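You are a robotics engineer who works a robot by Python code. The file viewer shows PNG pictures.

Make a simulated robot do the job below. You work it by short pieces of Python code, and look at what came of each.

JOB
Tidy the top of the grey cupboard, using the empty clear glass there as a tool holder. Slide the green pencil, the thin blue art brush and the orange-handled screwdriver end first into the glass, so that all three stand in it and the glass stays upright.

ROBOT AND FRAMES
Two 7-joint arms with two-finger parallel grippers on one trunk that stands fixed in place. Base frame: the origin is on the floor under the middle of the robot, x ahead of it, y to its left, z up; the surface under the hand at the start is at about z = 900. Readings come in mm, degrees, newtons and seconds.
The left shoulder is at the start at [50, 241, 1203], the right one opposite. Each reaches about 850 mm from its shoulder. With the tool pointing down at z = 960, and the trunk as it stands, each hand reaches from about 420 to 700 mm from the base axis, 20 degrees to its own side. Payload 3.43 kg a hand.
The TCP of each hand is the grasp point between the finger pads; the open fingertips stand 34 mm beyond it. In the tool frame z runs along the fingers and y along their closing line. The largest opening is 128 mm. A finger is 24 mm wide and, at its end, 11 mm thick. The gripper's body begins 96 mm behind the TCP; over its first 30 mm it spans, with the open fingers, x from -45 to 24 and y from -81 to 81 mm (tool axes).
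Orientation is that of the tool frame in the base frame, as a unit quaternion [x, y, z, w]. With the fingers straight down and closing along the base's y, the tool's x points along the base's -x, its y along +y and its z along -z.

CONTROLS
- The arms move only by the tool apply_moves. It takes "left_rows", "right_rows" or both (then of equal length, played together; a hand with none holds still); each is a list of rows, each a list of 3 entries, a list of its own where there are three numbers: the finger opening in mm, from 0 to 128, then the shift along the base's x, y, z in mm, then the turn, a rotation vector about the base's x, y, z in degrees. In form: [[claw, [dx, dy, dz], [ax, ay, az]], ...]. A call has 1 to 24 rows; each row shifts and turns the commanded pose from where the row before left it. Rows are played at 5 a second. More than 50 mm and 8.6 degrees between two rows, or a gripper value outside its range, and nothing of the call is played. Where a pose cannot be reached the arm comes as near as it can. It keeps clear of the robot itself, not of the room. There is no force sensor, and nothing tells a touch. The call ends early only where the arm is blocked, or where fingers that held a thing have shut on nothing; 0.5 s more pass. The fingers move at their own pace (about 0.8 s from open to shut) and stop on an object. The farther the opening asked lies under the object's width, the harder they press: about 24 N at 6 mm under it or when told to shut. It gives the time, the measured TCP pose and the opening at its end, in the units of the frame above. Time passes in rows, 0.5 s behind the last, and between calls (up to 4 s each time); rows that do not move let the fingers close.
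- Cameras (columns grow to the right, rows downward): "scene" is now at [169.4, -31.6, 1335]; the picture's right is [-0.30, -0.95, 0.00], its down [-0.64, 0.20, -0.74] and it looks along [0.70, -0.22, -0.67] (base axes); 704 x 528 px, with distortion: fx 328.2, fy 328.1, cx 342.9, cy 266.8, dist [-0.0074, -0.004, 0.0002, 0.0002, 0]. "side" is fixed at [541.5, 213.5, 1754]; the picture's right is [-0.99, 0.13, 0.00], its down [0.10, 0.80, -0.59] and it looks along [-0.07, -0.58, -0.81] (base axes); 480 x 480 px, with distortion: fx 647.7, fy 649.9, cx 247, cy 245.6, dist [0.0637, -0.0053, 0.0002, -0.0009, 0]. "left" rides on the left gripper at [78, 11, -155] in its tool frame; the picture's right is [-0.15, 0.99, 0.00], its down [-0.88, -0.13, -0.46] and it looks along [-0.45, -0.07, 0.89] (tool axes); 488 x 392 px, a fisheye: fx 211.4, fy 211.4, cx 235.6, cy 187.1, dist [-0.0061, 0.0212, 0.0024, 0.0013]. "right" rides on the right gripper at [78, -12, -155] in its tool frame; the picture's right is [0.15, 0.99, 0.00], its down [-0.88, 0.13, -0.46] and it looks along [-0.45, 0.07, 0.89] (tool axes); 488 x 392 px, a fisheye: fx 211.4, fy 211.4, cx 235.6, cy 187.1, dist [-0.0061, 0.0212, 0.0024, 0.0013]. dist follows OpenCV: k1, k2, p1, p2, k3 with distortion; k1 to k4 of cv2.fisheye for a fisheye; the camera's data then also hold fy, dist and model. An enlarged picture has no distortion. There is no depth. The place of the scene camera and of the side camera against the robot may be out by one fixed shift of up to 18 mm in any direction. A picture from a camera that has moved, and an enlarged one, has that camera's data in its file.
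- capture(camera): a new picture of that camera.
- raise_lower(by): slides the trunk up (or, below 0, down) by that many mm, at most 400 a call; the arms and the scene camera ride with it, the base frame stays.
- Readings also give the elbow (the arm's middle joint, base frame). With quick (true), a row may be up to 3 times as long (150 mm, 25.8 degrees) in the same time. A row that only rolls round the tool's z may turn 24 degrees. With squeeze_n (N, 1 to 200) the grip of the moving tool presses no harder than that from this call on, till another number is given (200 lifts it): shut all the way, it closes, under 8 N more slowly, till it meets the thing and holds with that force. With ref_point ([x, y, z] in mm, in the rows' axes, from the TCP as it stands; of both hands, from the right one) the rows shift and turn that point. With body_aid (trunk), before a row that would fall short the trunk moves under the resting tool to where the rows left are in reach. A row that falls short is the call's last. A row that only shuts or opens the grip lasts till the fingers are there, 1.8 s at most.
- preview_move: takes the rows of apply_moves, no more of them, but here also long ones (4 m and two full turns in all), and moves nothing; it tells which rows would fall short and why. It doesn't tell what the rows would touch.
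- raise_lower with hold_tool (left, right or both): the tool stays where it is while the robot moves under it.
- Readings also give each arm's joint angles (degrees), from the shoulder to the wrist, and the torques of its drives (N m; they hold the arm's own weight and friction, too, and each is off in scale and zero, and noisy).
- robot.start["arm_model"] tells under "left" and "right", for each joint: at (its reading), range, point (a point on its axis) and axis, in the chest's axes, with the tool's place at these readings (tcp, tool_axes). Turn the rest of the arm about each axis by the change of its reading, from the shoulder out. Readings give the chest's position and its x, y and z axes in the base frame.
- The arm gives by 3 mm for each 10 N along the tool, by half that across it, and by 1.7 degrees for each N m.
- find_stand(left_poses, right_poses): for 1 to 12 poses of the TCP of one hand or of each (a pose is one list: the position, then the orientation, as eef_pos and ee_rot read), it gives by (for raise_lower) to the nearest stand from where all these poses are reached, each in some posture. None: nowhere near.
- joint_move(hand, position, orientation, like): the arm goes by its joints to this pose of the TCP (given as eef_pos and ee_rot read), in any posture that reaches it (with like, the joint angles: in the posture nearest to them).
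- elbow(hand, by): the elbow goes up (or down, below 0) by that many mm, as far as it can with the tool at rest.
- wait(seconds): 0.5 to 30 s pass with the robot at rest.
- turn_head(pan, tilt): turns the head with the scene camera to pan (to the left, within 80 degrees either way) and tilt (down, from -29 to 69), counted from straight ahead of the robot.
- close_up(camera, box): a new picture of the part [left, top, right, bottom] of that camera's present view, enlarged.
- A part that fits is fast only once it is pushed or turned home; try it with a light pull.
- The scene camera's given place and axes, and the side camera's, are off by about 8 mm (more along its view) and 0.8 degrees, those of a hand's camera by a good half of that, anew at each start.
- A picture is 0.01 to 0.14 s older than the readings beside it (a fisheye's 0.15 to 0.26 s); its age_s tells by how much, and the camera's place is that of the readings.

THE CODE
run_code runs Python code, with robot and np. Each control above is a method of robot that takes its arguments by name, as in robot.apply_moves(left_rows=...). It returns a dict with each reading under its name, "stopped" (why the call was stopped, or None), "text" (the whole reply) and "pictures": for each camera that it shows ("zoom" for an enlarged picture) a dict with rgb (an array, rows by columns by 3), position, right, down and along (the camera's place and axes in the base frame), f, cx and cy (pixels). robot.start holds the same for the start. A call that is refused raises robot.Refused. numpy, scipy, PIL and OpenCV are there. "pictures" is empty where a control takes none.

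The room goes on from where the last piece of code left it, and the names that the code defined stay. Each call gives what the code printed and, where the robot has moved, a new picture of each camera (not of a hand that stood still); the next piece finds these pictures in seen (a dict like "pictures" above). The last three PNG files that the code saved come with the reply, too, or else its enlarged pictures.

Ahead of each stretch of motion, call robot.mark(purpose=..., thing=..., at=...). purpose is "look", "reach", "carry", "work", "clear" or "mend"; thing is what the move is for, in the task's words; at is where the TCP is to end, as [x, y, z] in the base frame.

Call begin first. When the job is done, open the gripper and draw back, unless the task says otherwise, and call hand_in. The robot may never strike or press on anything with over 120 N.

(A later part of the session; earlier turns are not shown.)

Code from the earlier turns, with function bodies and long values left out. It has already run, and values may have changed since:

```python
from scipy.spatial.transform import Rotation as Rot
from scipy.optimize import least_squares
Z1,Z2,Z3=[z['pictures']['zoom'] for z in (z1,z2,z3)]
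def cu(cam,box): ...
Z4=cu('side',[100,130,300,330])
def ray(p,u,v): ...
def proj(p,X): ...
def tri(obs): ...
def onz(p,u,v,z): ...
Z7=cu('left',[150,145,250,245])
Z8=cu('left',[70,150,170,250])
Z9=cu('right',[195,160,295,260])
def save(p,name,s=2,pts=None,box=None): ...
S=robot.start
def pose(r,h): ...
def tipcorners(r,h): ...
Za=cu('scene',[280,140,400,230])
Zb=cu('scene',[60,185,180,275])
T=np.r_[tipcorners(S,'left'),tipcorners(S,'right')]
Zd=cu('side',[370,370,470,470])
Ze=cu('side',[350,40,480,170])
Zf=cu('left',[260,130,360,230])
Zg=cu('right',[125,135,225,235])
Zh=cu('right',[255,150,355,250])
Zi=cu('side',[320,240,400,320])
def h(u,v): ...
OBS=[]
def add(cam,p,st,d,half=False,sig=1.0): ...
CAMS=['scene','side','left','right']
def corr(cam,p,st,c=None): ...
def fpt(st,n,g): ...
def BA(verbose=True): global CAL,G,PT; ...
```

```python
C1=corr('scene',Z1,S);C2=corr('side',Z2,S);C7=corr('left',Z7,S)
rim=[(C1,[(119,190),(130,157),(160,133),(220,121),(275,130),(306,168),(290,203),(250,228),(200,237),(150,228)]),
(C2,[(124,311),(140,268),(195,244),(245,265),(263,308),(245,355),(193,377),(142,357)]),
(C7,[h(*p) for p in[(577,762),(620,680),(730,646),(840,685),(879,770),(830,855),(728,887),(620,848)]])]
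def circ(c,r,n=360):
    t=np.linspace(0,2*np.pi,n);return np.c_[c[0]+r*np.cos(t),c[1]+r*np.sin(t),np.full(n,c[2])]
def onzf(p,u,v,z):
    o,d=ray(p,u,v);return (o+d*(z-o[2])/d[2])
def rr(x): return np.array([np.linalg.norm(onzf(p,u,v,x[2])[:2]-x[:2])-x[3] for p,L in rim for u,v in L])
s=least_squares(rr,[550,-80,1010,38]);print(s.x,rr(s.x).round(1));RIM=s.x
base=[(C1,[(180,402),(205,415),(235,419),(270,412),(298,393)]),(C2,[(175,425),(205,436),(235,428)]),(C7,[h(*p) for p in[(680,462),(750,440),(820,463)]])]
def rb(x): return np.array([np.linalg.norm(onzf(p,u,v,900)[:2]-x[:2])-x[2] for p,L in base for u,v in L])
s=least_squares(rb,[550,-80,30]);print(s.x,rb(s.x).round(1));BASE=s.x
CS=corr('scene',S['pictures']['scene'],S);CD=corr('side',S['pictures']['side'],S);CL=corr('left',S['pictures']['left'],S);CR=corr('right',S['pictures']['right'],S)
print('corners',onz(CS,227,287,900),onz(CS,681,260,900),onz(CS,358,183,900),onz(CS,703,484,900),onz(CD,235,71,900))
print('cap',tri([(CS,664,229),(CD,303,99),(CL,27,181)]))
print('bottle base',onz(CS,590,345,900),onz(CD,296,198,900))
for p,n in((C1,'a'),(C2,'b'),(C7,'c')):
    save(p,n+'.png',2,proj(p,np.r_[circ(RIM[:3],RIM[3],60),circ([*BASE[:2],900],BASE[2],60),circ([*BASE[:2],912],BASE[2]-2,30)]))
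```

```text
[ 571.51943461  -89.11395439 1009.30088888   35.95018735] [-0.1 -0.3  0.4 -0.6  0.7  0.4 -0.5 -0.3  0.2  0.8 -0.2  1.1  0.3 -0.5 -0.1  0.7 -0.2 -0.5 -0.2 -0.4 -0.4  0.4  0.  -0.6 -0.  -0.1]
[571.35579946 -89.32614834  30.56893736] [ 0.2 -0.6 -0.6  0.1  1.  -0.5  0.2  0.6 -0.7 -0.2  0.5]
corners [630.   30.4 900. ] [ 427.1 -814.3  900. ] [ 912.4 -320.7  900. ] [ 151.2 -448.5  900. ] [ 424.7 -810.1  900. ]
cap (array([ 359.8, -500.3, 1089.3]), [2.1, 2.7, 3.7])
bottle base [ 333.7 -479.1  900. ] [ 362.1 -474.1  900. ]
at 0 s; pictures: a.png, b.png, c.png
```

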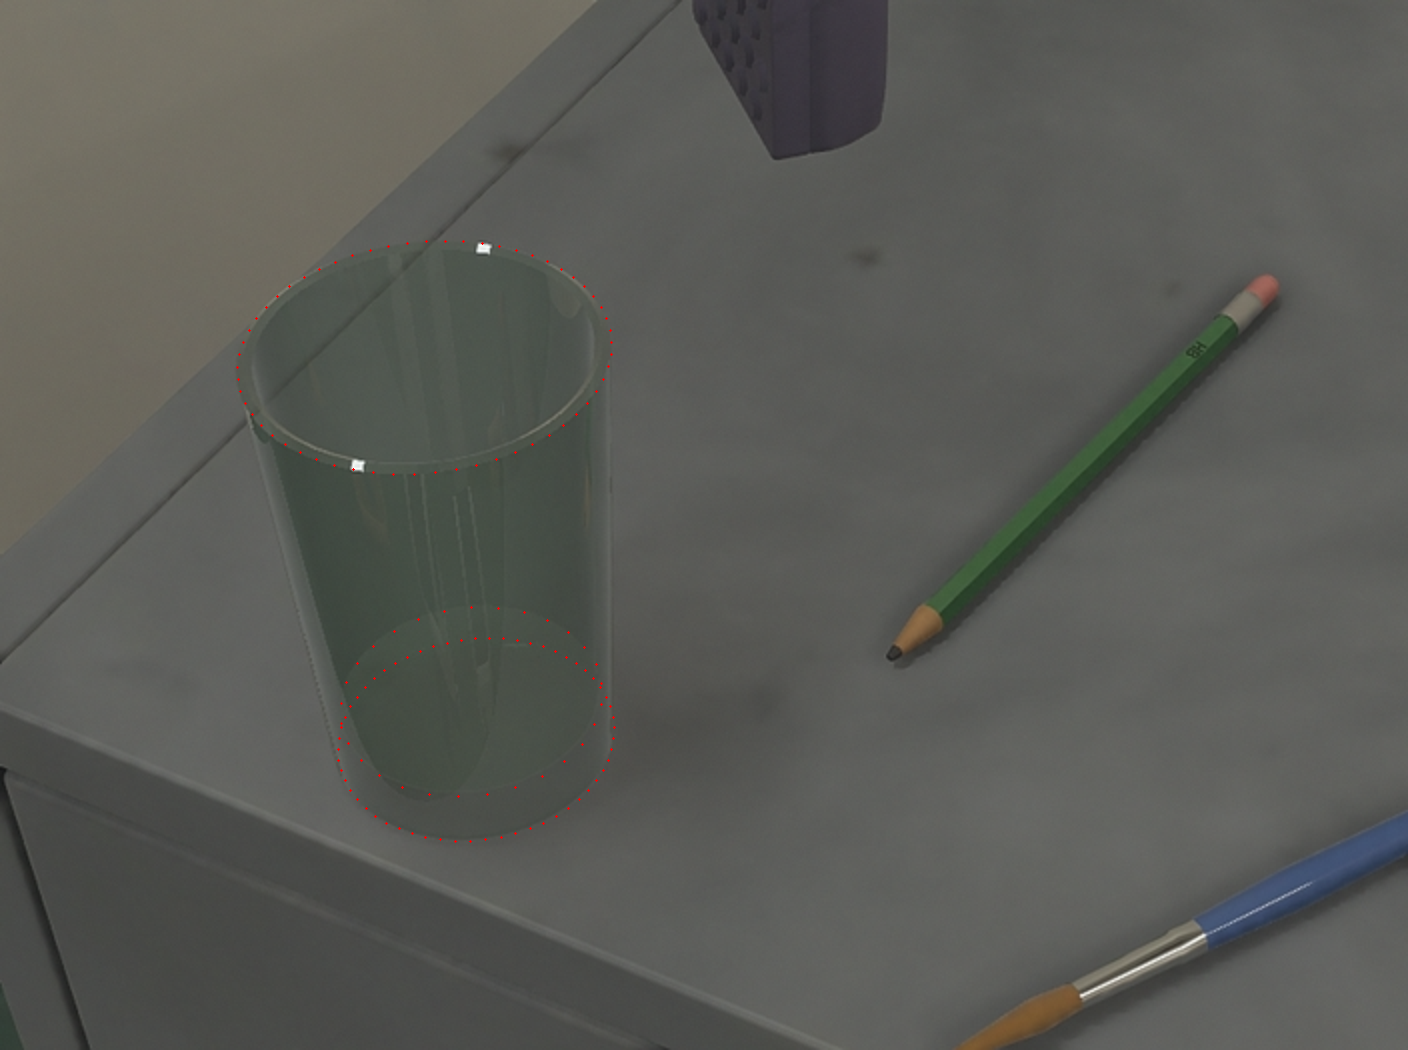

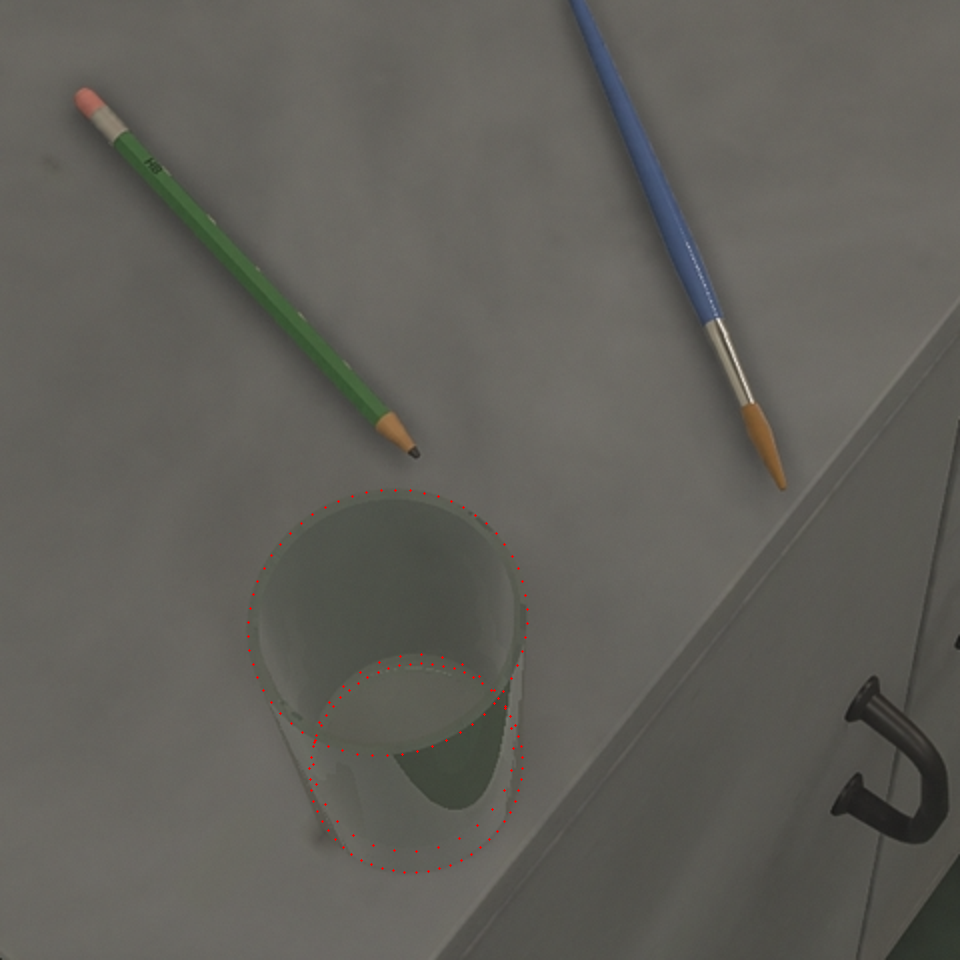

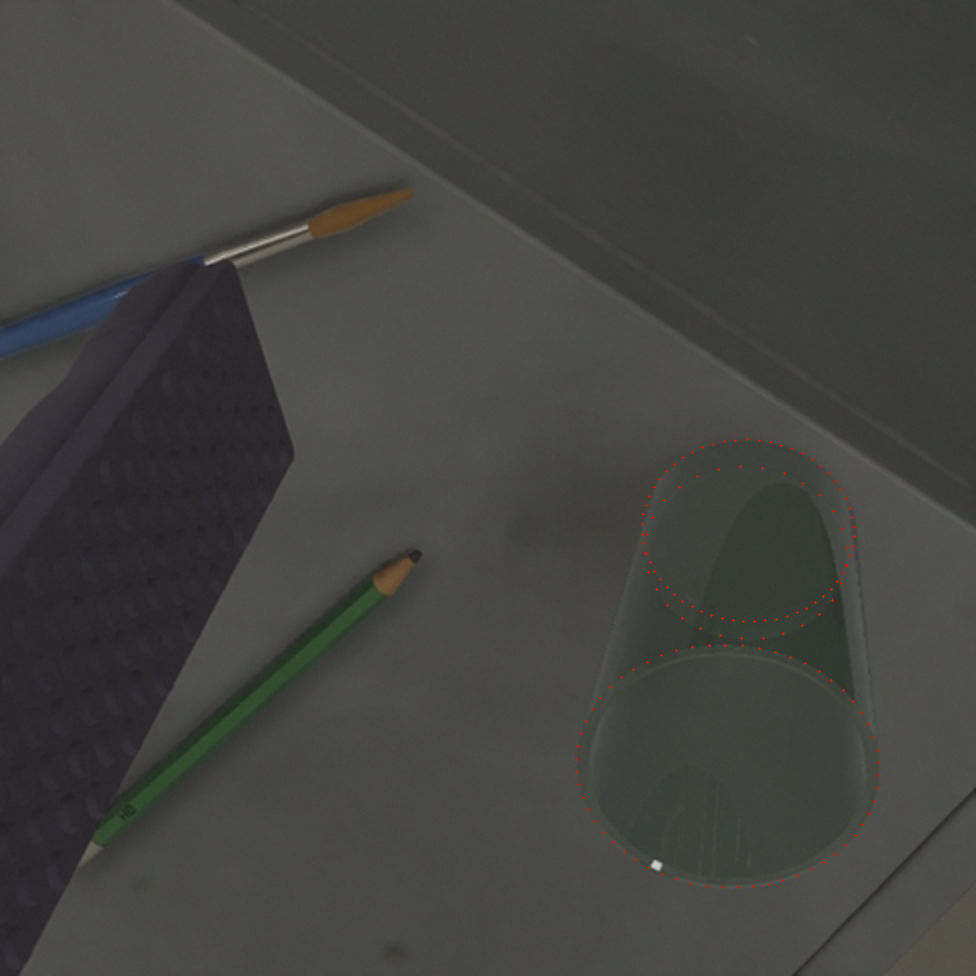

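```python
GC=np.array([571.4,-89.2]);ZR=1009.3;ZF=912.
print('baseboard foot',onz(CS,157,278,0),onz(CS,232,309,0),onz(CS,0,396,0))
C4=corr('side',Z4,S);C3=corr('scene',Z3,S)
print('handle w',np.linalg.norm(onz(C4,94,112,916)-onz(C4,140,100,916)),'end',onz(C4,106,60,922))
from scipy.interpolate import CubicSpline, PchipInterpolator
from scipy.spatial.transform import Slerp
AM=S['arm_model']['right']
def fk(q,chest=np.array([-0.7,0.2,1202.6])):
    R=np.eye(3);t=np.zeros(3);pts=[]
    for i in range(7):
        a=np.array(AM['axis'][i]);p=np.array(AM['point'][i])
        pts.append(R@p+t+chest)
        Ri=Rot.from_rotvec(a/np.linalg.norm(a)*np.radians(q[i]-AM['at'][i])).as_matrix()
        t=R@(p-Ri@p)+t;R=R@Ri
    return R@np.array(AM['tcp'])+t+chest,R@np.array(AM['tool_axes']).T,np.array(pts)
def unit(v): v=np.array(v,float);return v/np.linalg.norm(v)
def frame(x,z):
    z=unit(z);x=unit(np.array(x)-np.dot(x,z)*z);return np.c_[x,np.cross(z,x),z]
CMD=list(pose(S,'right'));LAST=S
def bez(P,t):
    P=[np.array(p,float) for p in P]
    while len(P)>1: P=[(1-t)*a+t*b for a,b in zip(P[:-1],P[1:])]
    return P[0]
def ease(t,a=.25):
    v=1/(1-a)
    return v*t*t/(2*a) if t<a else (1-v*(1-t)**2/(2*a) if t>1-a else v*(t-a/2))
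def path(ctrl,R1,n,rw=(0,1),start=None):
    p0,R0=start or CMD
    sl=Slerp([0,1],Rot.from_matrix([R0,R1]));out=[]
    for i in range(1,n+1):
        t=i/n
        out.append((bez([p0]+list(ctrl),ease(t)),sl(np.clip(ease(np.clip((t-rw[0])/(rw[1]-rw[0]),0,1),.2),0,1)).as_matrix()))
    return out
def rows(poses,claw,start=None):
    p0,R0=start or CMD;out=[]
    cl=np.broadcast_to(claw,len(poses))
    for (p,R),c in zip(poses,cl):
        out.append([float(c),[float(x) for x in p-p0],[float(x) for x in Rot.from_matrix(R@R0.T).as_rotvec(degrees=True)]]);p0,R0=p,R
    return out
def chk(rw): print(len(rw),'rows max',max(np.linalg.norm(r[1]) for r in rw).round(1),max(np.linalg.norm(r[2]) for r in rw).round(1))
def go(poses,claw,**k):
    global CMD,LAST
    rw=rows(poses,claw);chk(rw)
    r=robot.apply_moves(right_rows=rw,**k);LAST=r
    CMD=[poses[-1][0].copy(),poses[-1][1].copy()]
    p,R=pose(r,'right')
    print(r['text']);print('stopped',r['stopped'],'err',(p-CMD[0]).round(1),Rot.from_matrix(R@CMD[1].T).as_rotvec(degrees=True).round(2))
    return r
dp=unit((PT['ptip']-PT['pend'])*[1,1,0]);gp=PT['pend']+138*dp
Rp=frame(dp,[0,0,-1]);print(gp,dp)
pre=np.array([gp[0],gp[1],965.])
P1=path([[430,-300,1220],[gp[0],gp[1]-5,1100],pre],Rp,16,(0,.85))
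rw=rows(P1,np.linspace(120,36,16));chk(rw)
print(robot.preview_move(right_rows=rw))
```

```text
baseboard foot [1796.   557.3    0. ] [1422.1  163.7    0. ] [1238.9 1135.8    0. ]
handle w 33.50492501110839 end [ 609.9 -584.9  922. ]
[ 584.30868421 -215.7680354   903.90265324] [-0.56745358  0.82340539 -0.        ]
16 rows max 40.4 5.1
{'stopped': None, 'text': 'right hand would fall short: row 11, 12, 13, 14 (row 11: joint 1, 2 at its end (1 is at the shoulder); short by 5.0 mm and 1.0 degrees; another posture of the arm reaches the last pose; with body_aid the robot looks for a place from which the rows are in reach)', 'right hand would fall short': 'row 11, 12, 13, 14 (row 11: joint 1, 2 at its end (1 is at the shoulder); short by 5.0 mm and 1.0 degrees; another posture of the arm reaches the last pose; with body_aid the robot looks for a place from which the rows are in reach)', 'pictures': {}}
at 0 s; pictures: scene, side
```

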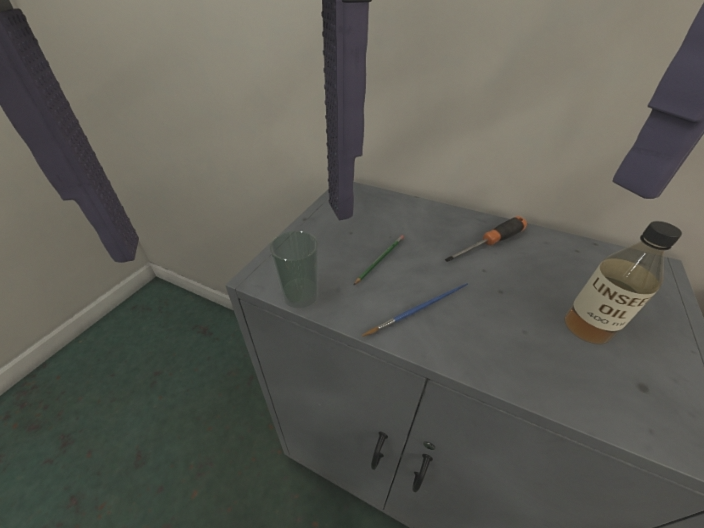

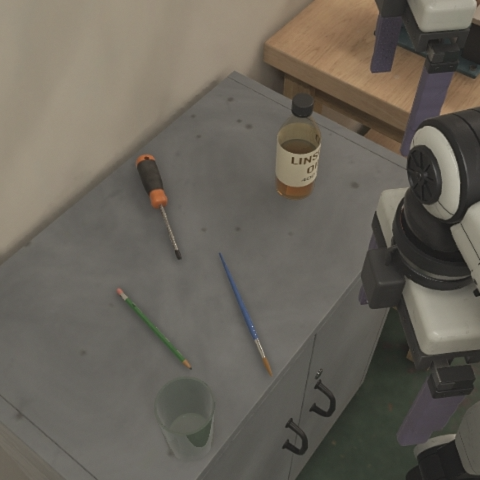

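```python
LIM=np.array(AM['range'],float)
SH=np.array([49.3,-240.9,1202.6])
def swiv(pts):
    s,e,w=pts[1],pts[3],pts[5];a=unit(w-s);dn=unit(np.array([0,0,-1])+a[2]*a);out=np.cross(dn,a)
    ee=e-s;return np.degrees(np.arctan2(ee@out,ee@dn))
def ik(p,R,q0,sw=None,chest=np.array([-0.7,0.2,1202.6]),wq=0.01):
    def f(q):
        pp,RR,pts=fk(q,chest)
        r=list(pp-p)+list(5*Rot.from_matrix(RR@R.T).as_rotvec(degrees=True))
        if sw is not None: r.append(0.3*(swiv(pts)-sw))
        return np.r_[r,wq*(q-q0)]
    s=least_squares(f,np.clip(q0,LIM[:,0]+.1,LIM[:,1]-.1),bounds=(LIM[:,0],LIM[:,1]))
    return s.x,np.linalg.norm(s.fun[:6])
def insert_pose(head,lean,low,L,off=31):
    u=np.array([np.cos(np.radians(head)),np.sin(np.radians(head)),0]);a=u*np.sin(np.radians(lean))+np.array([0,0,1])*np.cos(np.radians(lean))
    z=u*np.cos(np.radians(lean))-np.array([0,0,1])*np.sin(np.radians(lean))
    return low+a*L-z*off,frame(a,z)
q0=np.array(S['right_joint angles'])
pi_,Ri_=insert_pose(60,27,np.array([560,-110,913.]),138)
for nm,(p,R) in {'pre':(pre,Rp),'grasp':(pre-[0,0,30],Rp),'ins':(pi_,Ri_),'above':(pi_+[0,0,130],Ri_)}.items():
    print(nm)
    for br,qq in (('A',[70,30,30,50,60,80,-90]),('B',[-60,140,100,50,-10,100,-90])):
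        for sw in (50,70,90,110,130,150,170):
            q,e=ik(p,R,np.array(qq,float),sw)
            if e<1: print('  ',br,sw,q.round(0),round(e,1),fk(q)[2][3].round(0))
```

```text
pre
grasp
ins
   B 90 [-66. 137.  48.  99.   8.  13. -89.] 0.7 [ 270. -444. 1286.]
   B 110 [-66. 137.  48.  99.   9.  13. -90.] 0.2 [ 270. -443. 1286.]
   B 130 [ -59.  142.   37.   99.   44.   16. -120.] 0.0 [ 275. -421. 1318.]
   B 150 [ -55.  147.   30.   99.   59.   21. -131.] 0.2 [ 278. -401. 1339.]
   B 170 [ -55.  147.   30.   99.   59.   21. -131.] 0.6 [ 278. -402. 1339.]
above
   B 50 [-66. 131.  73.  98. -49.  30. -29.] 0.7 [ 249. -464. 1285.]
   B 70 [-66. 131.  73.  98. -49.  30. -29.] 0.4 [ 249. -464. 1285.]
   B 90 [-66. 131.  73.  98. -49.  30. -30.] 0.2 [ 250. -464. 1285.]
   B 110 [-56. 134.  59.  98. -32.  25. -42.] 0.0 [ 243. -454. 1319.]
   B 130 [-42. 143.  36.  98.  16.  23. -79.] 0.0 [ 233. -416. 1382.]
   B 150 [-39. 147.  31.  98.  29.  24. -90.] 0.2 [ 230. -401. 1398.]
   B 170 [-39. 147.  31.  98.  29.  25. -90.] 0.6 [ 230. -401. 1398.]
at 0 s; pictures: none, as the robot has not moved
```

```python
rng=np.random.default_rng(0)
def family(p,R,n=30,chest=np.array([-0.7,0.2,1202.6]),show=True):
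    sol=[]
    for i in range(n):
        q,e=ik(p,R,rng.uniform(LIM[:,0],LIM[:,1]),chest=chest,wq=.002)
        if e<.5: sol.append((q[1]>90,swiv(fk(q,chest)[2]),q))
    sol.sort(key=lambda s:(s[0],s[1]))
    last=None
    for b,sw,q in sol:
        if show and (last is None or abs(sw-last)>10): print('   ',round(sw),q.round(0),fk(q,chest)[2][3].round(0));last=sw
    return sol
print(fk(q0)[0],swiv(fk(q0)[2]))
for nm,(p,R) in {'pre':(pre,Rp),'ins':(pi_,Ri_)}.items():
    print(nm,p,R.round(2).tolist());family(p,R,50)
```

```text
[ 291.45067579 -329.56876716 1253.44649539] 109.77304151799117
pre [ 584.30868421 -215.7680354   965.        ] [[-0.57, 0.82, 0.0], [0.82, 0.57, 0.0], [0.0, 0.0, -1.0]]
    -141 [ 116.  -22.  147.   65.   44.   65. -144.] [ 319. -136. 1317.]
    -42 [  64.  -23.   36.   65.  133.  114. -145.] [ 318. -130. 1092.]
    39 [  64.   17.  -36.   65.   44. -115.   80.] [ 326. -321. 1087.]
    65 [  75.   26.  -62.   65.   69. -103.   89.] [ 329. -362. 1139.]
    83 [ 85.  29. -82.  65.  84. -94.  91.] [ 329. -374. 1183.]
    95 [ 93.  29. -95.  65. -86.  87. -89.] [ 329. -375. 1214.]
    105 [  99.   28. -107.   65.  103.  -82.   90.] [ 329. -370. 1241.]
    125 [ 109.   23. -128.   65.  120.  -72.   86.] [ 328. -349. 1286.]
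    144 [ 116.   16. -147.   65.  139.  -64.   79.] [ 327. -315. 1321.]
ins [ 577.51474336  -79.66357462 1050.03260583] [[0.23, 0.87, 0.45], [0.39, -0.5, 0.77], [0.89, 0.0, -0.45]]
    -34 [  42.  -23.   26.   99.   27. -108.  120.] [ 255. -128.  999.]
    -15 [  37.   -9.   12.   99.   42. -100.  133.] [ 248. -195.  968.]
    6 [  35.    6.   -2.   99. -124.   88.  -37.] [ 244. -274.  962.]
    48 [  45.   36.  -34.   99. -100.   58.  -24.] [ 244. -414. 1033.]
    62 [ 54.  44. -49.  99. -92.  47. -23.] [ 247. -444. 1075.]
    79 [ 70.  50. -72.  99. -81.  34. -24.] [ 253. -466. 1136.]
    90 [ 84.  51. -90.  99. 111. -26. 151.] [ 257. -471. 1179.]
    105 [ 101.   49. -113.   99.  137.  -16.  133.] [ 264. -463. 1236.]
    117 [ 112.   45. -129.   99.   -3.   12.  -81.] [ 269. -448. 1277.]
    129 [ 120.   38. -142.   99.   41.   16. -118.] [ 274. -423. 1316.]
at 0 s; pictures: none, as the robot has not moved
```

```python
BOT=np.array([360,-500.])
def hand_pts(p,R,w=128):
    L=[[x,s*(w/2+11),z] for x in(-12,12) for s in(-1,1) for z in (34,0,-50)]
    L+=[[x,y,z] for x in(-45,24) for y in(-81,0,81) for z in(-96,-126)]
    L+=[[x,y,z] for x in(-90,105) for y in(-35,25) for z in(-135,-190)]
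    return p+np.array(L)@R.T
def dbot(P):
    d=np.maximum(np.linalg.norm(P[:,:2]-BOT,axis=1)-36,0);return np.hypot(d,np.maximum(P[:,2]-1092,0)).min()
def simj(qa,qb):
    pa,pb=fk(qa)[0],fk(qb)[0];dev=0;db=1e9;zmin=1e9;tilt=0;tr=[]
    for t in np.linspace(0,1,41):
        p,R,pts=fk(qa+(qb-qa)*t);s=np.clip((p-pa)@(pb-pa)/((pb-pa)@(pb-pa)),0,1)
        dev=max(dev,np.linalg.norm(p-pa-s*(pb-pa)));db=min(db,dbot(hand_pts(p,R)));zmin=min(zmin,p[2]);tilt=max(tilt,np.degrees(np.arccos(-R[2,2])));tr.append(p)
    return round(dev),round(db),round(zmin),round(tilt),np.array(tr)
for tg in ([584,-216,1000],[540,-240,1120],[500,-260,1190],[450,-280,1190],[400,-300,1190],[480,-330,1190],[350,-300,1200]):
    for sw in (60,80,100,120):
        q,e=ik(np.array(tg,float),Rp,np.array([100,35,-90,80,-70,100,-90.]),sw)
        if e<1:
            o=simj(q0,q);print(tg,sw,q.round(0),o[:4],o[4][[10,20,30]].round(0).tolist())
```

```text
code12:14: RuntimeWarning: invalid value encountered in arccos
  dev=max(dev,np.linalg.norm(p-pa-s*(pb-pa)));db=min(db,dbot(hand_pts(p,R)));zmin=min(zmin,p[2]);tilt=max(tilt,np.degrees(np.arccos(-R[2,2])));tr.append(p)
[584, -216, 1000] 60 [  77.   25.  -57.   65. -114.  109.  -92.] (192, 0, 986, 26) [[340.0, -452.0, 1200.0], [417.0, -461.0, 1079.0], [511.0, -354.0, 996.0]]
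[584, -216, 1000] 80 [ 88.  29. -78.  65. -96.  98. -89.] (169, 0, 987, 32) [[340.0, -441.0, 1195.0], [420.0, -433.0, 1076.0], [510.0, -321.0, 997.0]]
[584, -216, 1000] 100 [  99.   29. -101.   65.  -80.   88.  -89.] (145, 0, 985, 39) [[341.0, -429.0, 1188.0], [426.0, -397.0, 1070.0], [508.0, -277.0, 996.0]]
[584, -216, 1000] 120 [ 110.   25. -123.   65.  -62.   77.  -93.] (121, 0, 977, 47) [[343.0, -415.0, 1180.0], [433.0, -351.0, 1064.0], [502.0, -223.0, 991.0]]
[540, -240, 1120] 60 [ 94.  34. -67.  73. -94. 115. -85.] (159, 0, 1088, 29) [[319.0, -435.0, 1213.0], [387.0, -436.0, 1128.0], [475.0, -344.0, 1088.0]]
[540, -240, 1120] 80 [100.  35. -78.  73. -87. 110. -85.] (150, 0, 1089, 31) [[319.0, -431.0, 1211.0], [390.0, -424.0, 1127.0], [475.0, -329.0, 1089.0]]
[540, -240, 1120] 100 [ 114.   35. -102.   73.  -72.   98.  -88.] (129, 14, 1089, 39) [[322.0, -421.0, 1205.0], [398.0, -390.0, 1123.0], [477.0, -286.0, 1089.0]]
[540, -240, 1120] 120 [ 127.   30. -125.   73.  -56.   87.  -93.] (108, 26, 1083, 47) [[325.0, -407.0, 1197.0], [407.0, -345.0, 1119.0], [474.0, -233.0, 1085.0]]
[500, -260, 1190] 60 [111.  40. -81.  77. -78. 115. -83.] (135, 20, 1139, 32) [[307.0, -425.0, 1221.0], [369.0, -417.0, 1157.0], [447.0, -333.0, 1141.0]]
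[500, -260, 1190] 80 [111.  39. -81.  77. -78. 115. -84.] (135, 20, 1139, 32) [[307.0, -425.0, 1221.0], [369.0, -417.0, 1157.0], [447.0, -333.0, 1141.0]]
[500, -260, 1190] 100 [ 125.   39. -104.   77.  -66.  104.  -87.] (119, 34, 1139, 38) [[309.0, -417.0, 1215.0], [378.0, -388.0, 1153.0], [450.0, -295.0, 1141.0]]
[500, -260, 1190] 120 [ 139.   34. -128.   77.  -51.   94.  -94.] (101, 48, 1136, 46) [[314.0, -404.0, 1207.0], [388.0, -344.0, 1148.0], [449.0, -243.0, 1137.0]]
[450, -280, 1190] 60 [114.  49. -82.  90. -73. 115. -79.] (117, 44, 1150, 29) [[294.0, -415.0, 1222.0], [340.0, -407.0, 1166.0], [404.0, -338.0, 1152.0]]
[450, -280, 1190] 80 [114.  49. -82.  90. -73. 115. -79.] (117, 44, 1150, 29) [[294.0, -415.0, 1222.0], [340.0, -407.0, 1166.0], [404.0, -338.0, 1152.0]]
[450, -280, 1190] 100 [ 132.   47. -109.   90.  -62.  103.  -84.] (104, 54, 1150, 35) [[297.0, -408.0, 1216.0], [352.0, -379.0, 1161.0], [411.0, -299.0, 1152.0]]
[450, -280, 1190] 120 [ 148.   40. -135.   90.  -49.   92.  -92.] (87, 65, 1148, 44) [[303.0, -396.0, 1207.0], [365.0, -332.0, 1157.0], [413.0, -243.0, 1148.0]]
[400, -300, 1190] 60 [118.  57. -85. 101. -68. 115. -75.] (103, 68, 1158, 26) [[282.0, -407.0, 1223.0], [314.0, -400.0, 1172.0], [364.0, -343.0, 1160.0]]
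[400, -300, 1190] 80 [119.  57. -85. 101. -68. 115. -75.] (103, 68, 1158, 26) [[282.0, -407.0, 1223.0], [314.0, -400.0, 1172.0], [364.0, -343.0, 1160.0]]
[400, -300, 1190] 100 [ 142.   55. -116.  101.  -59.  103.  -82.] (93, 72, 1157, 33) [[285.0, -402.0, 1215.0], [328.0, -371.0, 1166.0], [374.0, -302.0, 1159.0]]
[400, -300, 1190] 120 [ 160.   45. -143.  101.  -47.   90.  -91.] (77, 78, 1155, 42) [[293.0, -389.0, 1206.0], [344.0, -321.0, 1162.0], [378.0, -243.0, 1155.0]]
[480, -330, 1190] 60 [115.  50. -86.  80. -77. 115. -91.] (127, 14, 1141, 29) [[299.0, -428.0, 1225.0], [350.0, -434.0, 1162.0], [424.0, -375.0, 1143.0]]
[480, -330, 1190] 80 [115.  50. -86.  80. -77. 115. -91.] (127, 15, 1141, 29) [[299.0, -428.0, 1225.0], [351.0, -434.0, 1162.0], [424.0, -375.0, 1143.0]]
[480, -330, 1190] 100 [ 132.   48. -113.   80.  -65.  104.  -95.] (112, 27, 1136, 36) [[302.0, -421.0, 1216.0], [362.0, -404.0, 1152.0], [433.0, -334.0, 1138.0]]
[480, -330, 1190] 120 [ 146.   40. -138.   80.  -51.   93. -102.] (94, 44, 1128, 44) [[307.0, -408.0, 1205.0], [377.0, -356.0, 1143.0], [437.0, -277.0, 1129.0]]
[350, -300, 1200] 60 [127.  62. -89. 109. -61. 115. -71.] (91, 96, 1171, 26) [[271.0, -398.0, 1224.0], [292.0, -386.0, 1181.0], [328.0, -333.0, 1173.0]]
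[350, -300, 1200] 80 [127.  62. -89. 109. -61. 115. -71.] (91, 96, 1171, 26) [[271.0, -398.0, 1224.0], [292.0, -386.0, 1181.0], [328.0, -332.0, 1173.0]]
[350, -300, 1200] 100 [ 154.   58. -123.  109.  -54.  103.  -79.] (83, 92, 1170, 33) [[275.0, -395.0, 1217.0], [307.0, -357.0, 1175.0], [339.0, -292.0, 1173.0]]
[350, -300, 1200] 120 [ 170.   49. -146.  109.  -45.   93.  -88.] (72, 90, 1171, 40) [[282.0, -384.0, 1209.0], [322.0, -315.0, 1173.0], [343.0, -245.0, 1171.0]]
at 0 s; pictures: none, as the robot has not moved
```

```python
tg=np.array([415,-285,1200.])
q,e=ik(tg,Rp,np.array([120,50,-90,95,-65,108,-80.]),92);print(q.round(0),e,simj(q0,q)[:4])
robot.mark(purpose='reach',thing='green pencil',at=[float(gp[0]),float(gp[1]),935.])
r=robot.joint_move(hand='right',position=tg.tolist(),orientation=Rot.from_matrix(Rp).as_quat().tolist(),like=q.tolist())
print(r['text']);LAST=r
CMD=[tg.copy(),Rp.copy()]
pre=np.array([gp[0],gp[1],962.])
P1=path([[520,-245,1170],[gp[0],gp[1]-3,1080],pre],Rp,11)
cl=np.r_[np.linspace(110,36,7),[36]*4]
rw=rows(P1,cl);chk(rw);pv=robot.preview_move(right_rows=rw);print(pv['text'])
if r['stopped'] is None and np.linalg.norm(pose(r,'right')[0]-tg)<5 and 'would fall short' not in pv['text']:
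    r=go(P1,cl)
```

```text
[129.  53. -99.  97. -63. 109. -78.] 0.00046587343501599616 (100, 66, 1162, 31)
time_s: 4.4
left_eef_pos: [373.4, -29.7, 1222.5]
left_ee_rot: [-0.001, 1.0, -0.002, 0.0]
left_grip_width: 127.8
left_joint angles: [124.5, 5.8, -84.8, 80.3, -56.8, 102.9, -99.9]
left_joint torques: [13.39, 4.0, 5.98, -2.36, -0.02, -0.06, 0.1]
left_elbow: [306.7, 253.3, 1380.1]
right_eef_pos: [415.9, -285.3, 1200.3]
right_ee_rot: [0.466, 0.885, -0.002, -0.001]
right_grip_width: 127.8
right_joint angles: [125.4, 53.0, -93.9, 96.5, -65.0, 111.5, -76.9]
right_joint torques: [14.92, -4.0, 6.02, -2.62, 0.03, -0.02, -0.07]
right_elbow: [216.6, -476.6, 1321.7]
trunk travel left (down, up): [-374.0, 27.0]
chest position: [-0.7, 0.2, 1202.9]
chest axes: [[1.0, 0.0, 0.0], [0.0, 1.0, 0.0], [0.0, 0.0, 1.0]]
head pan, tilt: [-17.7, 42.4]
11 rows max 39.0 0.0
every row is in reach
11 rows max 39.0 0.0
time_s: 7.0
left_eef_pos: [373.5, -29.7, 1222.6]
left_ee_rot: [-0.001, 1.0, -0.002, 0.0]
left_grip_width: 127.8
left_joint angles: [124.6, 5.8, -84.8, 80.2, -56.8, 103.0, -99.9]
left_joint torques: [13.36, 3.35, 5.9, -2.55, -0.02, -0.07, 0.06]
left_elbow: [306.7, 253.3, 1380.1]
right_eef_pos: [585.7, -215.1, 962.0]
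right_ee_rot: [0.467, 0.884, 0.0, -0.002]
right_grip_width: 35.9
right_joint angles: [99.5, 27.5, -109.3, 64.6, -75.7, 80.4, -89.9]
right_joint torques: [22.57, -0.43, 6.03, -1.76, 0.0, -0.11, -0.03]
right_elbow: [330.8, -366.8, 1241.4]
right joints allow a turn about the tool's z of: [270.0, -80.0]
trunk travel left (down, up): [-374.0, 27.0]
chest position: [-0.7, 0.2, 1202.2]
chest axes: [[1.0, 0.0, 0.0], [0.0, 1.0, 0.0], [0.0, 0.0, 1.0]]
head pan, tilt: [-17.7, 42.4]
stopped None err [1.4 0.7 0. ] [ 0.11  0.2  -0.27]
at 7 s; pictures: scene, right, side
```

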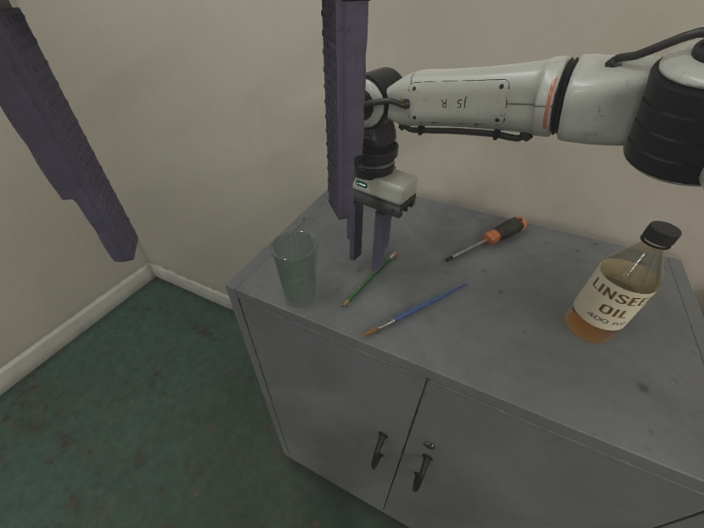

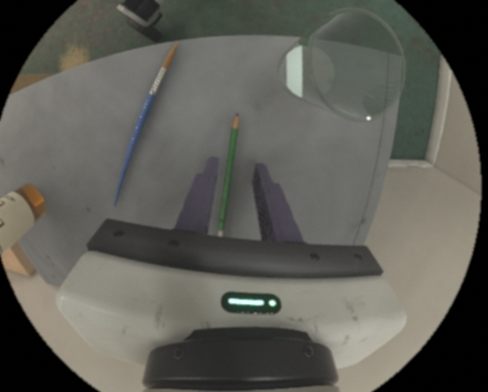

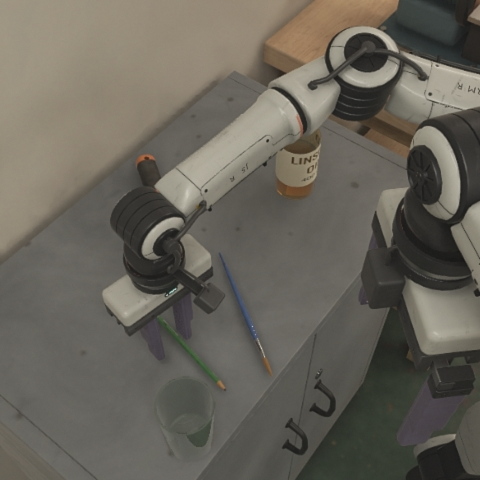

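```python
S1=LAST
Y1=cu('right',[185,100,295,210]);Y2=cu('scene',[320,225,440,345]);Y3=cu('side',[135,300,245,410])
for Y,c,n in((Y1,'right','a'),(Y2,'scene','b'),(Y3,'side','c')):
    FP=np.array([fpt(S1,('right',s,x),G) for s in(-1,1) for x in(-1,1)])
    pp=proj(corr(c,Y,S1),np.r_[FP,list(PT.values())]);print(c,(pp[:4]*2+.5).round(0).tolist())
    save(Y,n+'.png',2,pp)
```

```text
right [[291.0, 713.0], [311.0, 539.0], [585.0, 751.0], [620.0, 581.0]]
scene [[690.0, 330.0], [627.0, 391.0], [539.0, 258.0], [475.0, 316.0]]
side [[371.0, 259.0], [461.0, 354.0], [186.0, 398.0], [275.0, 496.0]]
at 7 s; pictures: a.png, b.png, c.png
```

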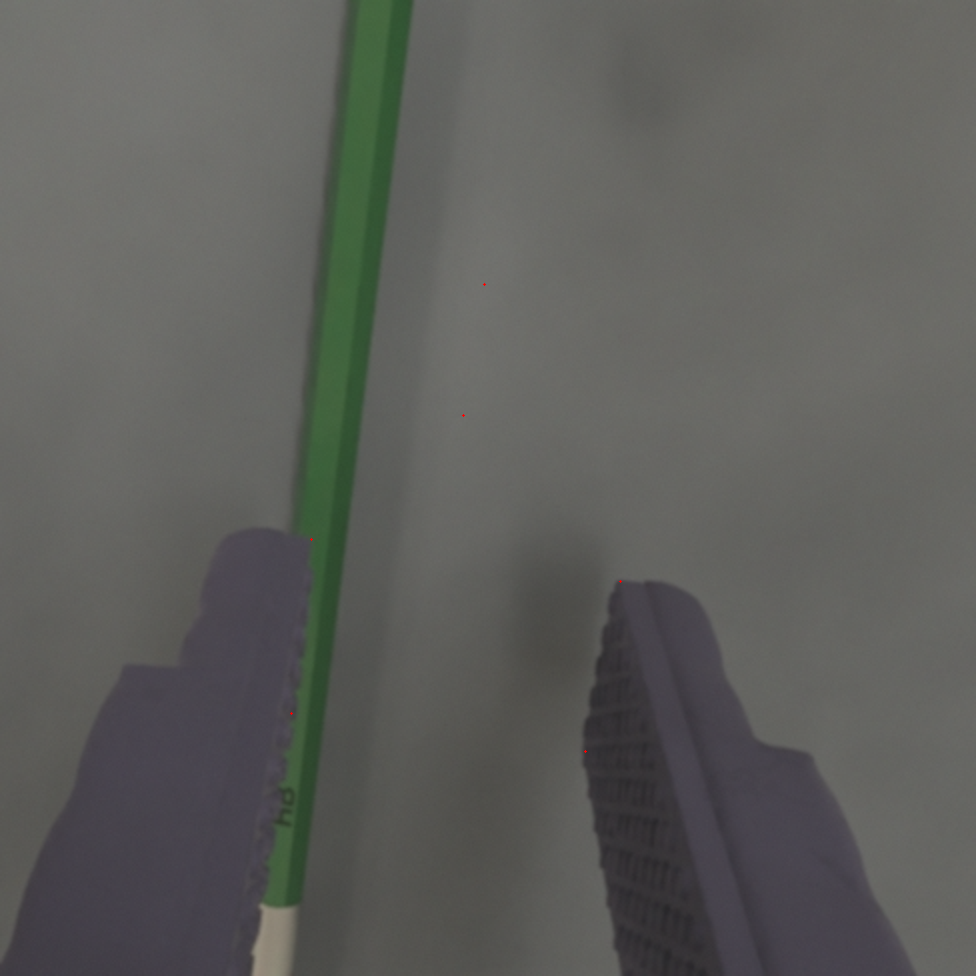

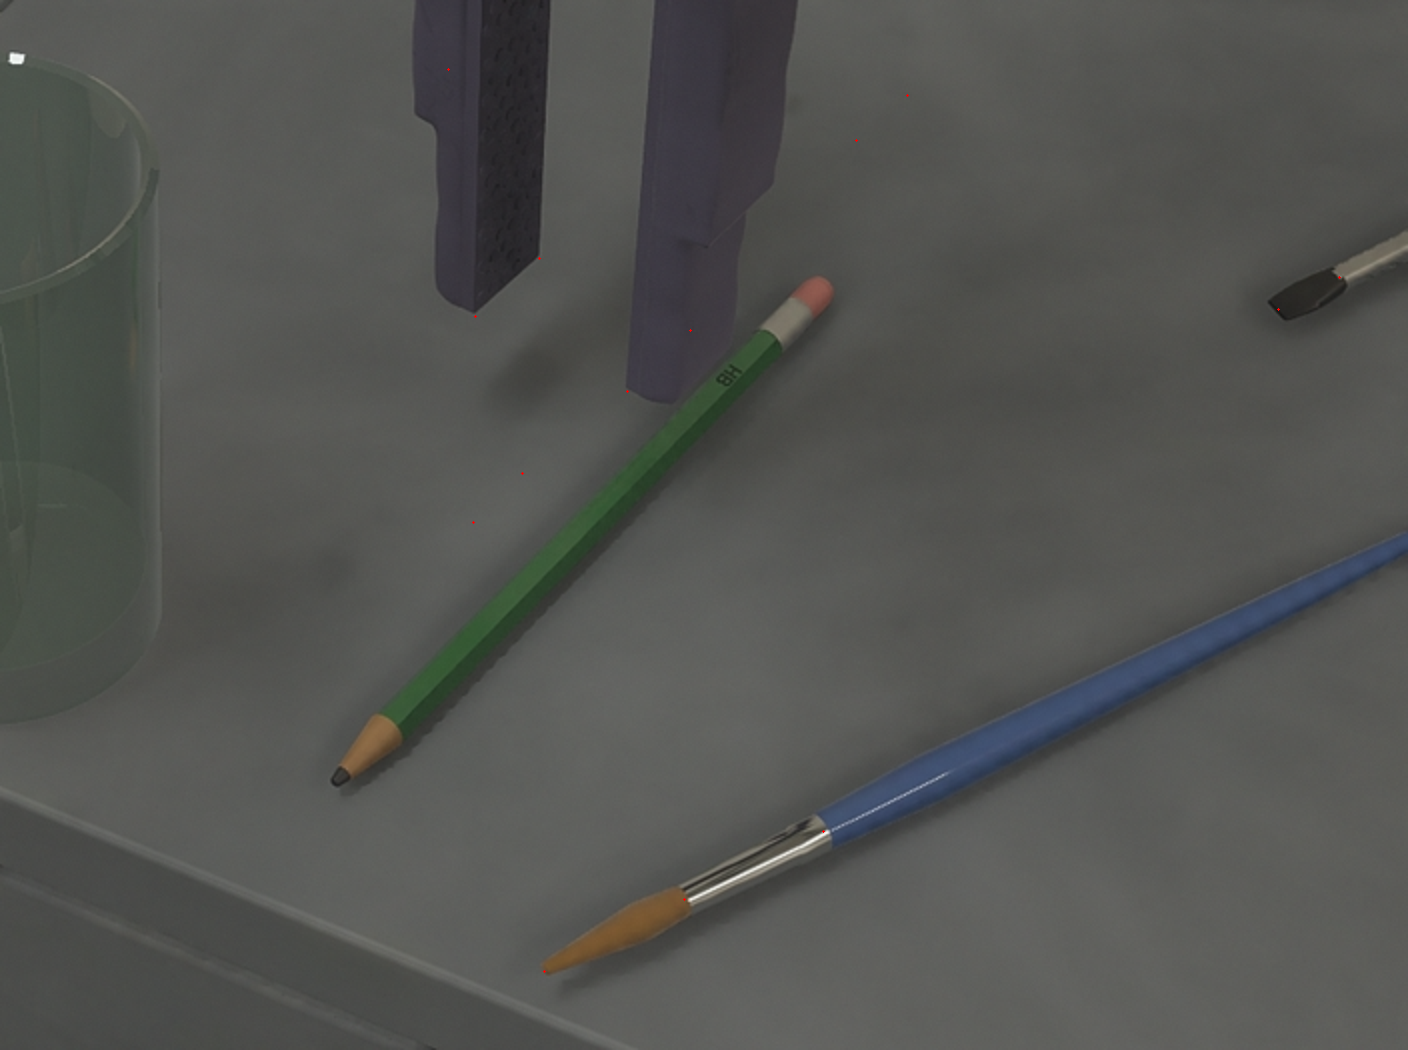

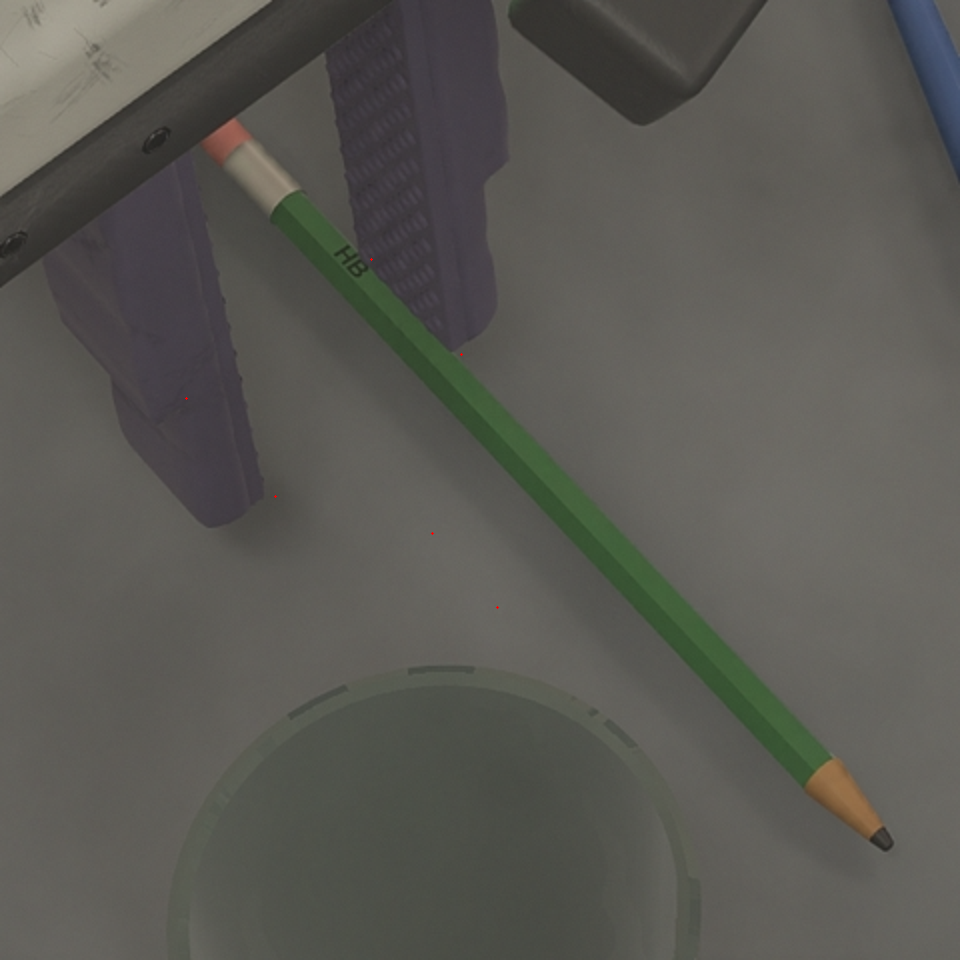

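```python
Y4=cu('right',[140,30,250,140]);Y5=cu('right',[70,130,170,230]);Y6=cu('right',[275,0,415,140])
for Y,c,n in((Y4,'right','a'),(Y5,'right','b'),(Y6,'right','c')):
    pp=proj(corr(c,Y,S1),np.r_[list(PT.values()),circ(RIM[:3],RIM[3],60),circ([*BASE[:2],900],BASE[2],60)])
    save(Y,n+'.png',2,pp[np.abs(pp).max(1)<2000])
```

```text
at 7 s; pictures: a.png, b.png, c.png
```

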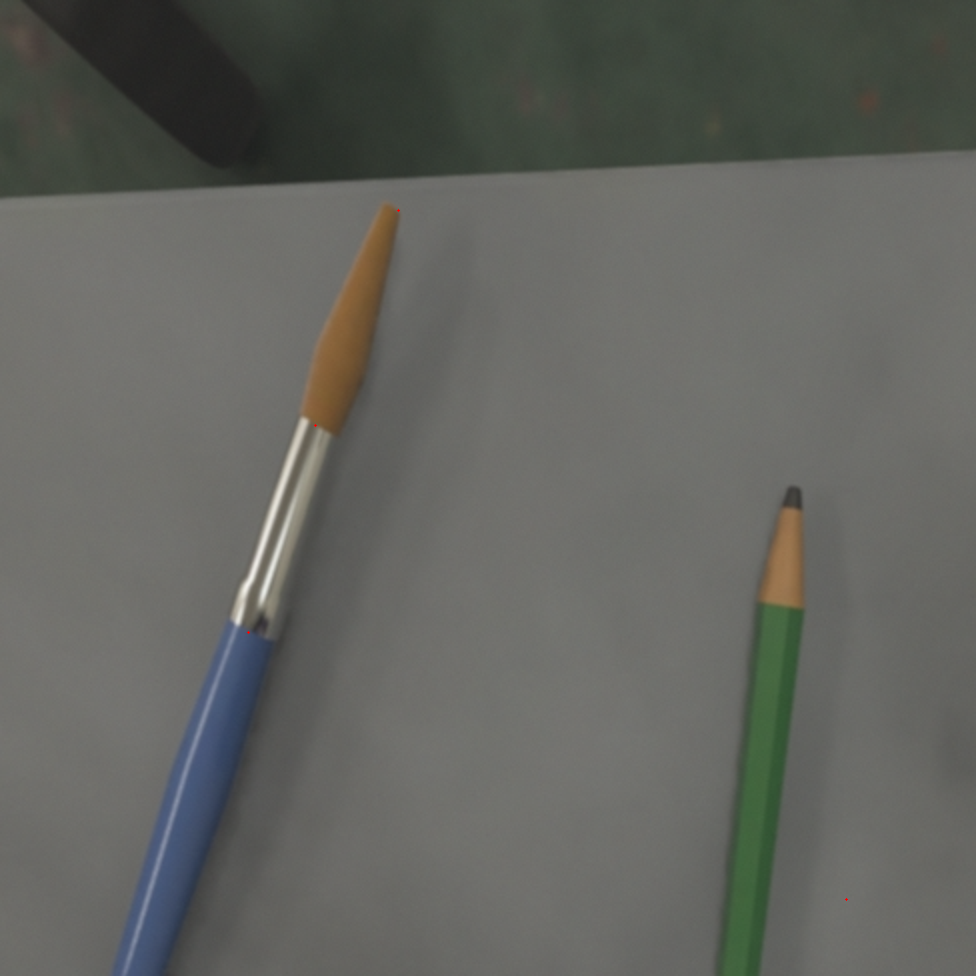

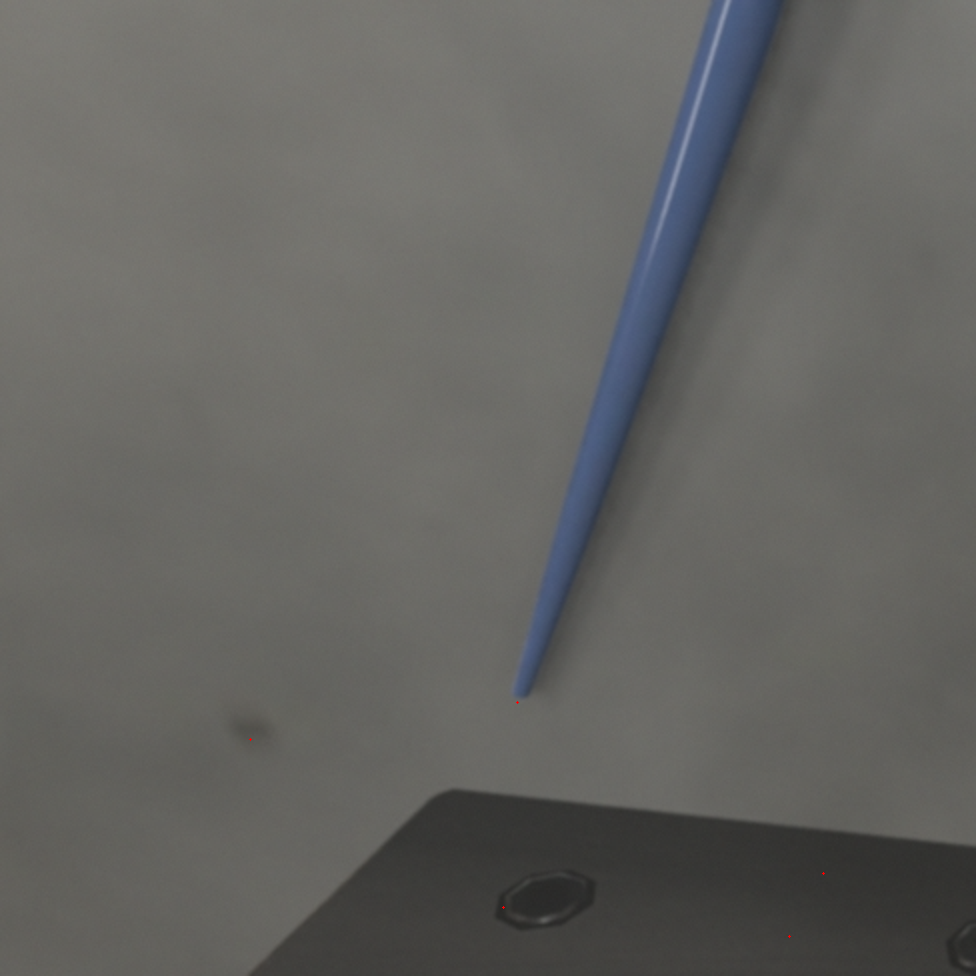

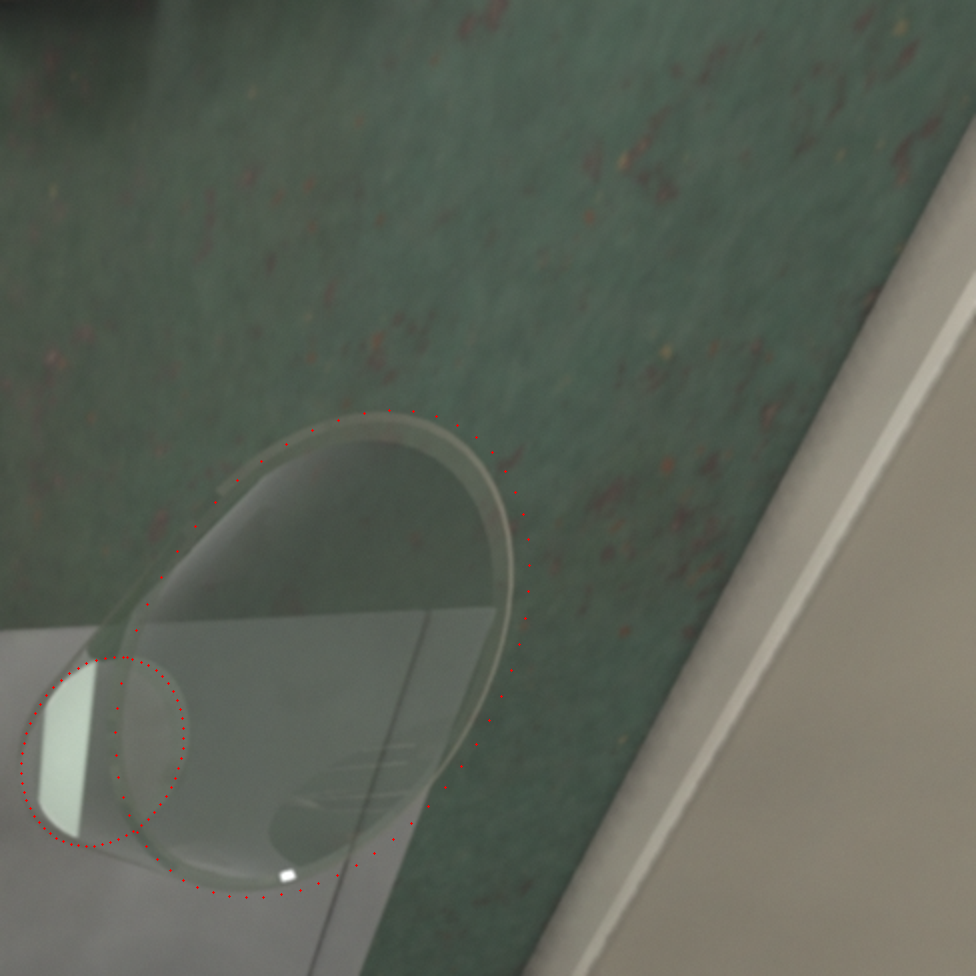

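```python
add('right',Y1,S1,{('right',-1,1):(311,539),('right',1,1):(619,580),'qgf':(281,905)},True,1.5)
add('right',Y4,S1,{'btip':(391,204),'bfb':(320,425),'bbf':(253,629),'qtip':(795,487),'qwg':(781,605)},True,1.5)
add('right',Y5,S1,{'bend':(520,698),'s1':(250,731)},True,1.5)
add('scene',Y2,S1,{('right',1,1):(475,313),('right',1,-1):(539,256),('right',-1,1):(627,387),'qtip':(336,781),'qwg':(388,728),'qgf':(769,340),'qend':(826,282)},True,1.5)
add('side',Y3,S1,{('right',1,1):(264,495),('right',-1,1):(451,351),'qtip':(889,847),'qwg':(820,773),'qgf':(287,206)},True,1.5)
BA()
print(np.linalg.norm(PT['qtip']-PT['qend']))
c=corr('right',Y1,S1)
print('dia',np.linalg.norm(onz(c,*h(318,300),904)-onz(c,*h(374,306),904)))
```

```text
code7:58: RuntimeWarning: invalid value encountered in sqrt
  x=s.x;C=np.linalg.inv(s.jac.T@s.jac);sd=np.sqrt(np.diag(C))
scene [ 3.03  2.85 20.54 -0.15  0.38  0.37]
side [-0.53  9.16 10.82 -0.03  0.45  0.09]
left [ 1.11 -1.07  3.43  0.1  -0.13  0.16]
right [-0.38  1.27 -9.85  0.14  0.19  0.24]
G [ 11.54   1.06  33.99 899.71] [0.1  0.19 0.68 1.03]
bbf [ 465.4 -216.1  904.9] [0.4 0.4 1.1]
bend [ 501.5 -377.8  901.1] [0.5 0.6 1.1]
bfb [ 458.7 -186.1  905.9] [0.4 0.4 1. ]
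btip [ 452.4 -157.5  906. ] [0.4 0.4 1. ]
dhole [ 605.4 -567.3  930.8] [1.1 1.9 1.8]
dsb [ 568.5 -387.9  906.7] [0.8 0.7 1.3]
dsh [ 588.9 -478.7  910.8] [0.8 0.9 1.4]
dtip [ 565.3 -371.1  904.7] [0.8 0.7 1.4]
pend [ 662.2 -329.6  903.3] [1.1 1.2 1.7]
pgf [ 649.4 -309.9  904. ] [0.8 0.7 1.3]
ptip [ 561.6 -183.6  902.1] [0.7 0.5 1.3]
pwg [ 570.8 -197.4  903.3] [0.7 0.5 1.3]
qend [ 642.8 -303.4  867.1] [nan nan nan]
qgf [ 594.9 -263.2  901.1] [1.5 1.5 2.1]
qtip [ 512.8 -141.6  891.4] [1.3 1.2 2.3]
qwg [ 520.6 -153.9  894.1] [1.8 1.7 3. ]
s1 [ 467.  -422.1  899.7] [0.5 0.6 1. ]
s2 [ 522.2 -428.3  899.7] [0.6 0.7 1.1]
s3 [ 383.6 -402.2  899.7] [0.5 0.6 1.1]
sA [ 710.6 -230.3  899.7] [1.2 0.8 1.1]
rms 2.6877934356189335
right qgf [ -1.4 -21.7]
right qtip [ 1.3 -5.5]
right qwg [  0.8 -10.7]
scene qtip [4.6 1.4]
scene qwg [3.3 0.8]
side ('right', 1, 1) [2.6 1. ]
side ('right', -1, 1) [3.1 0.8]
side qtip [-18.6  -1.1]
side qwg [-15.   -0.8]
side qgf [-8.5 -1.4]
208.90527008958398
dia 7.080254232723523
at 7 s; pictures: none, as the robot has not moved
```

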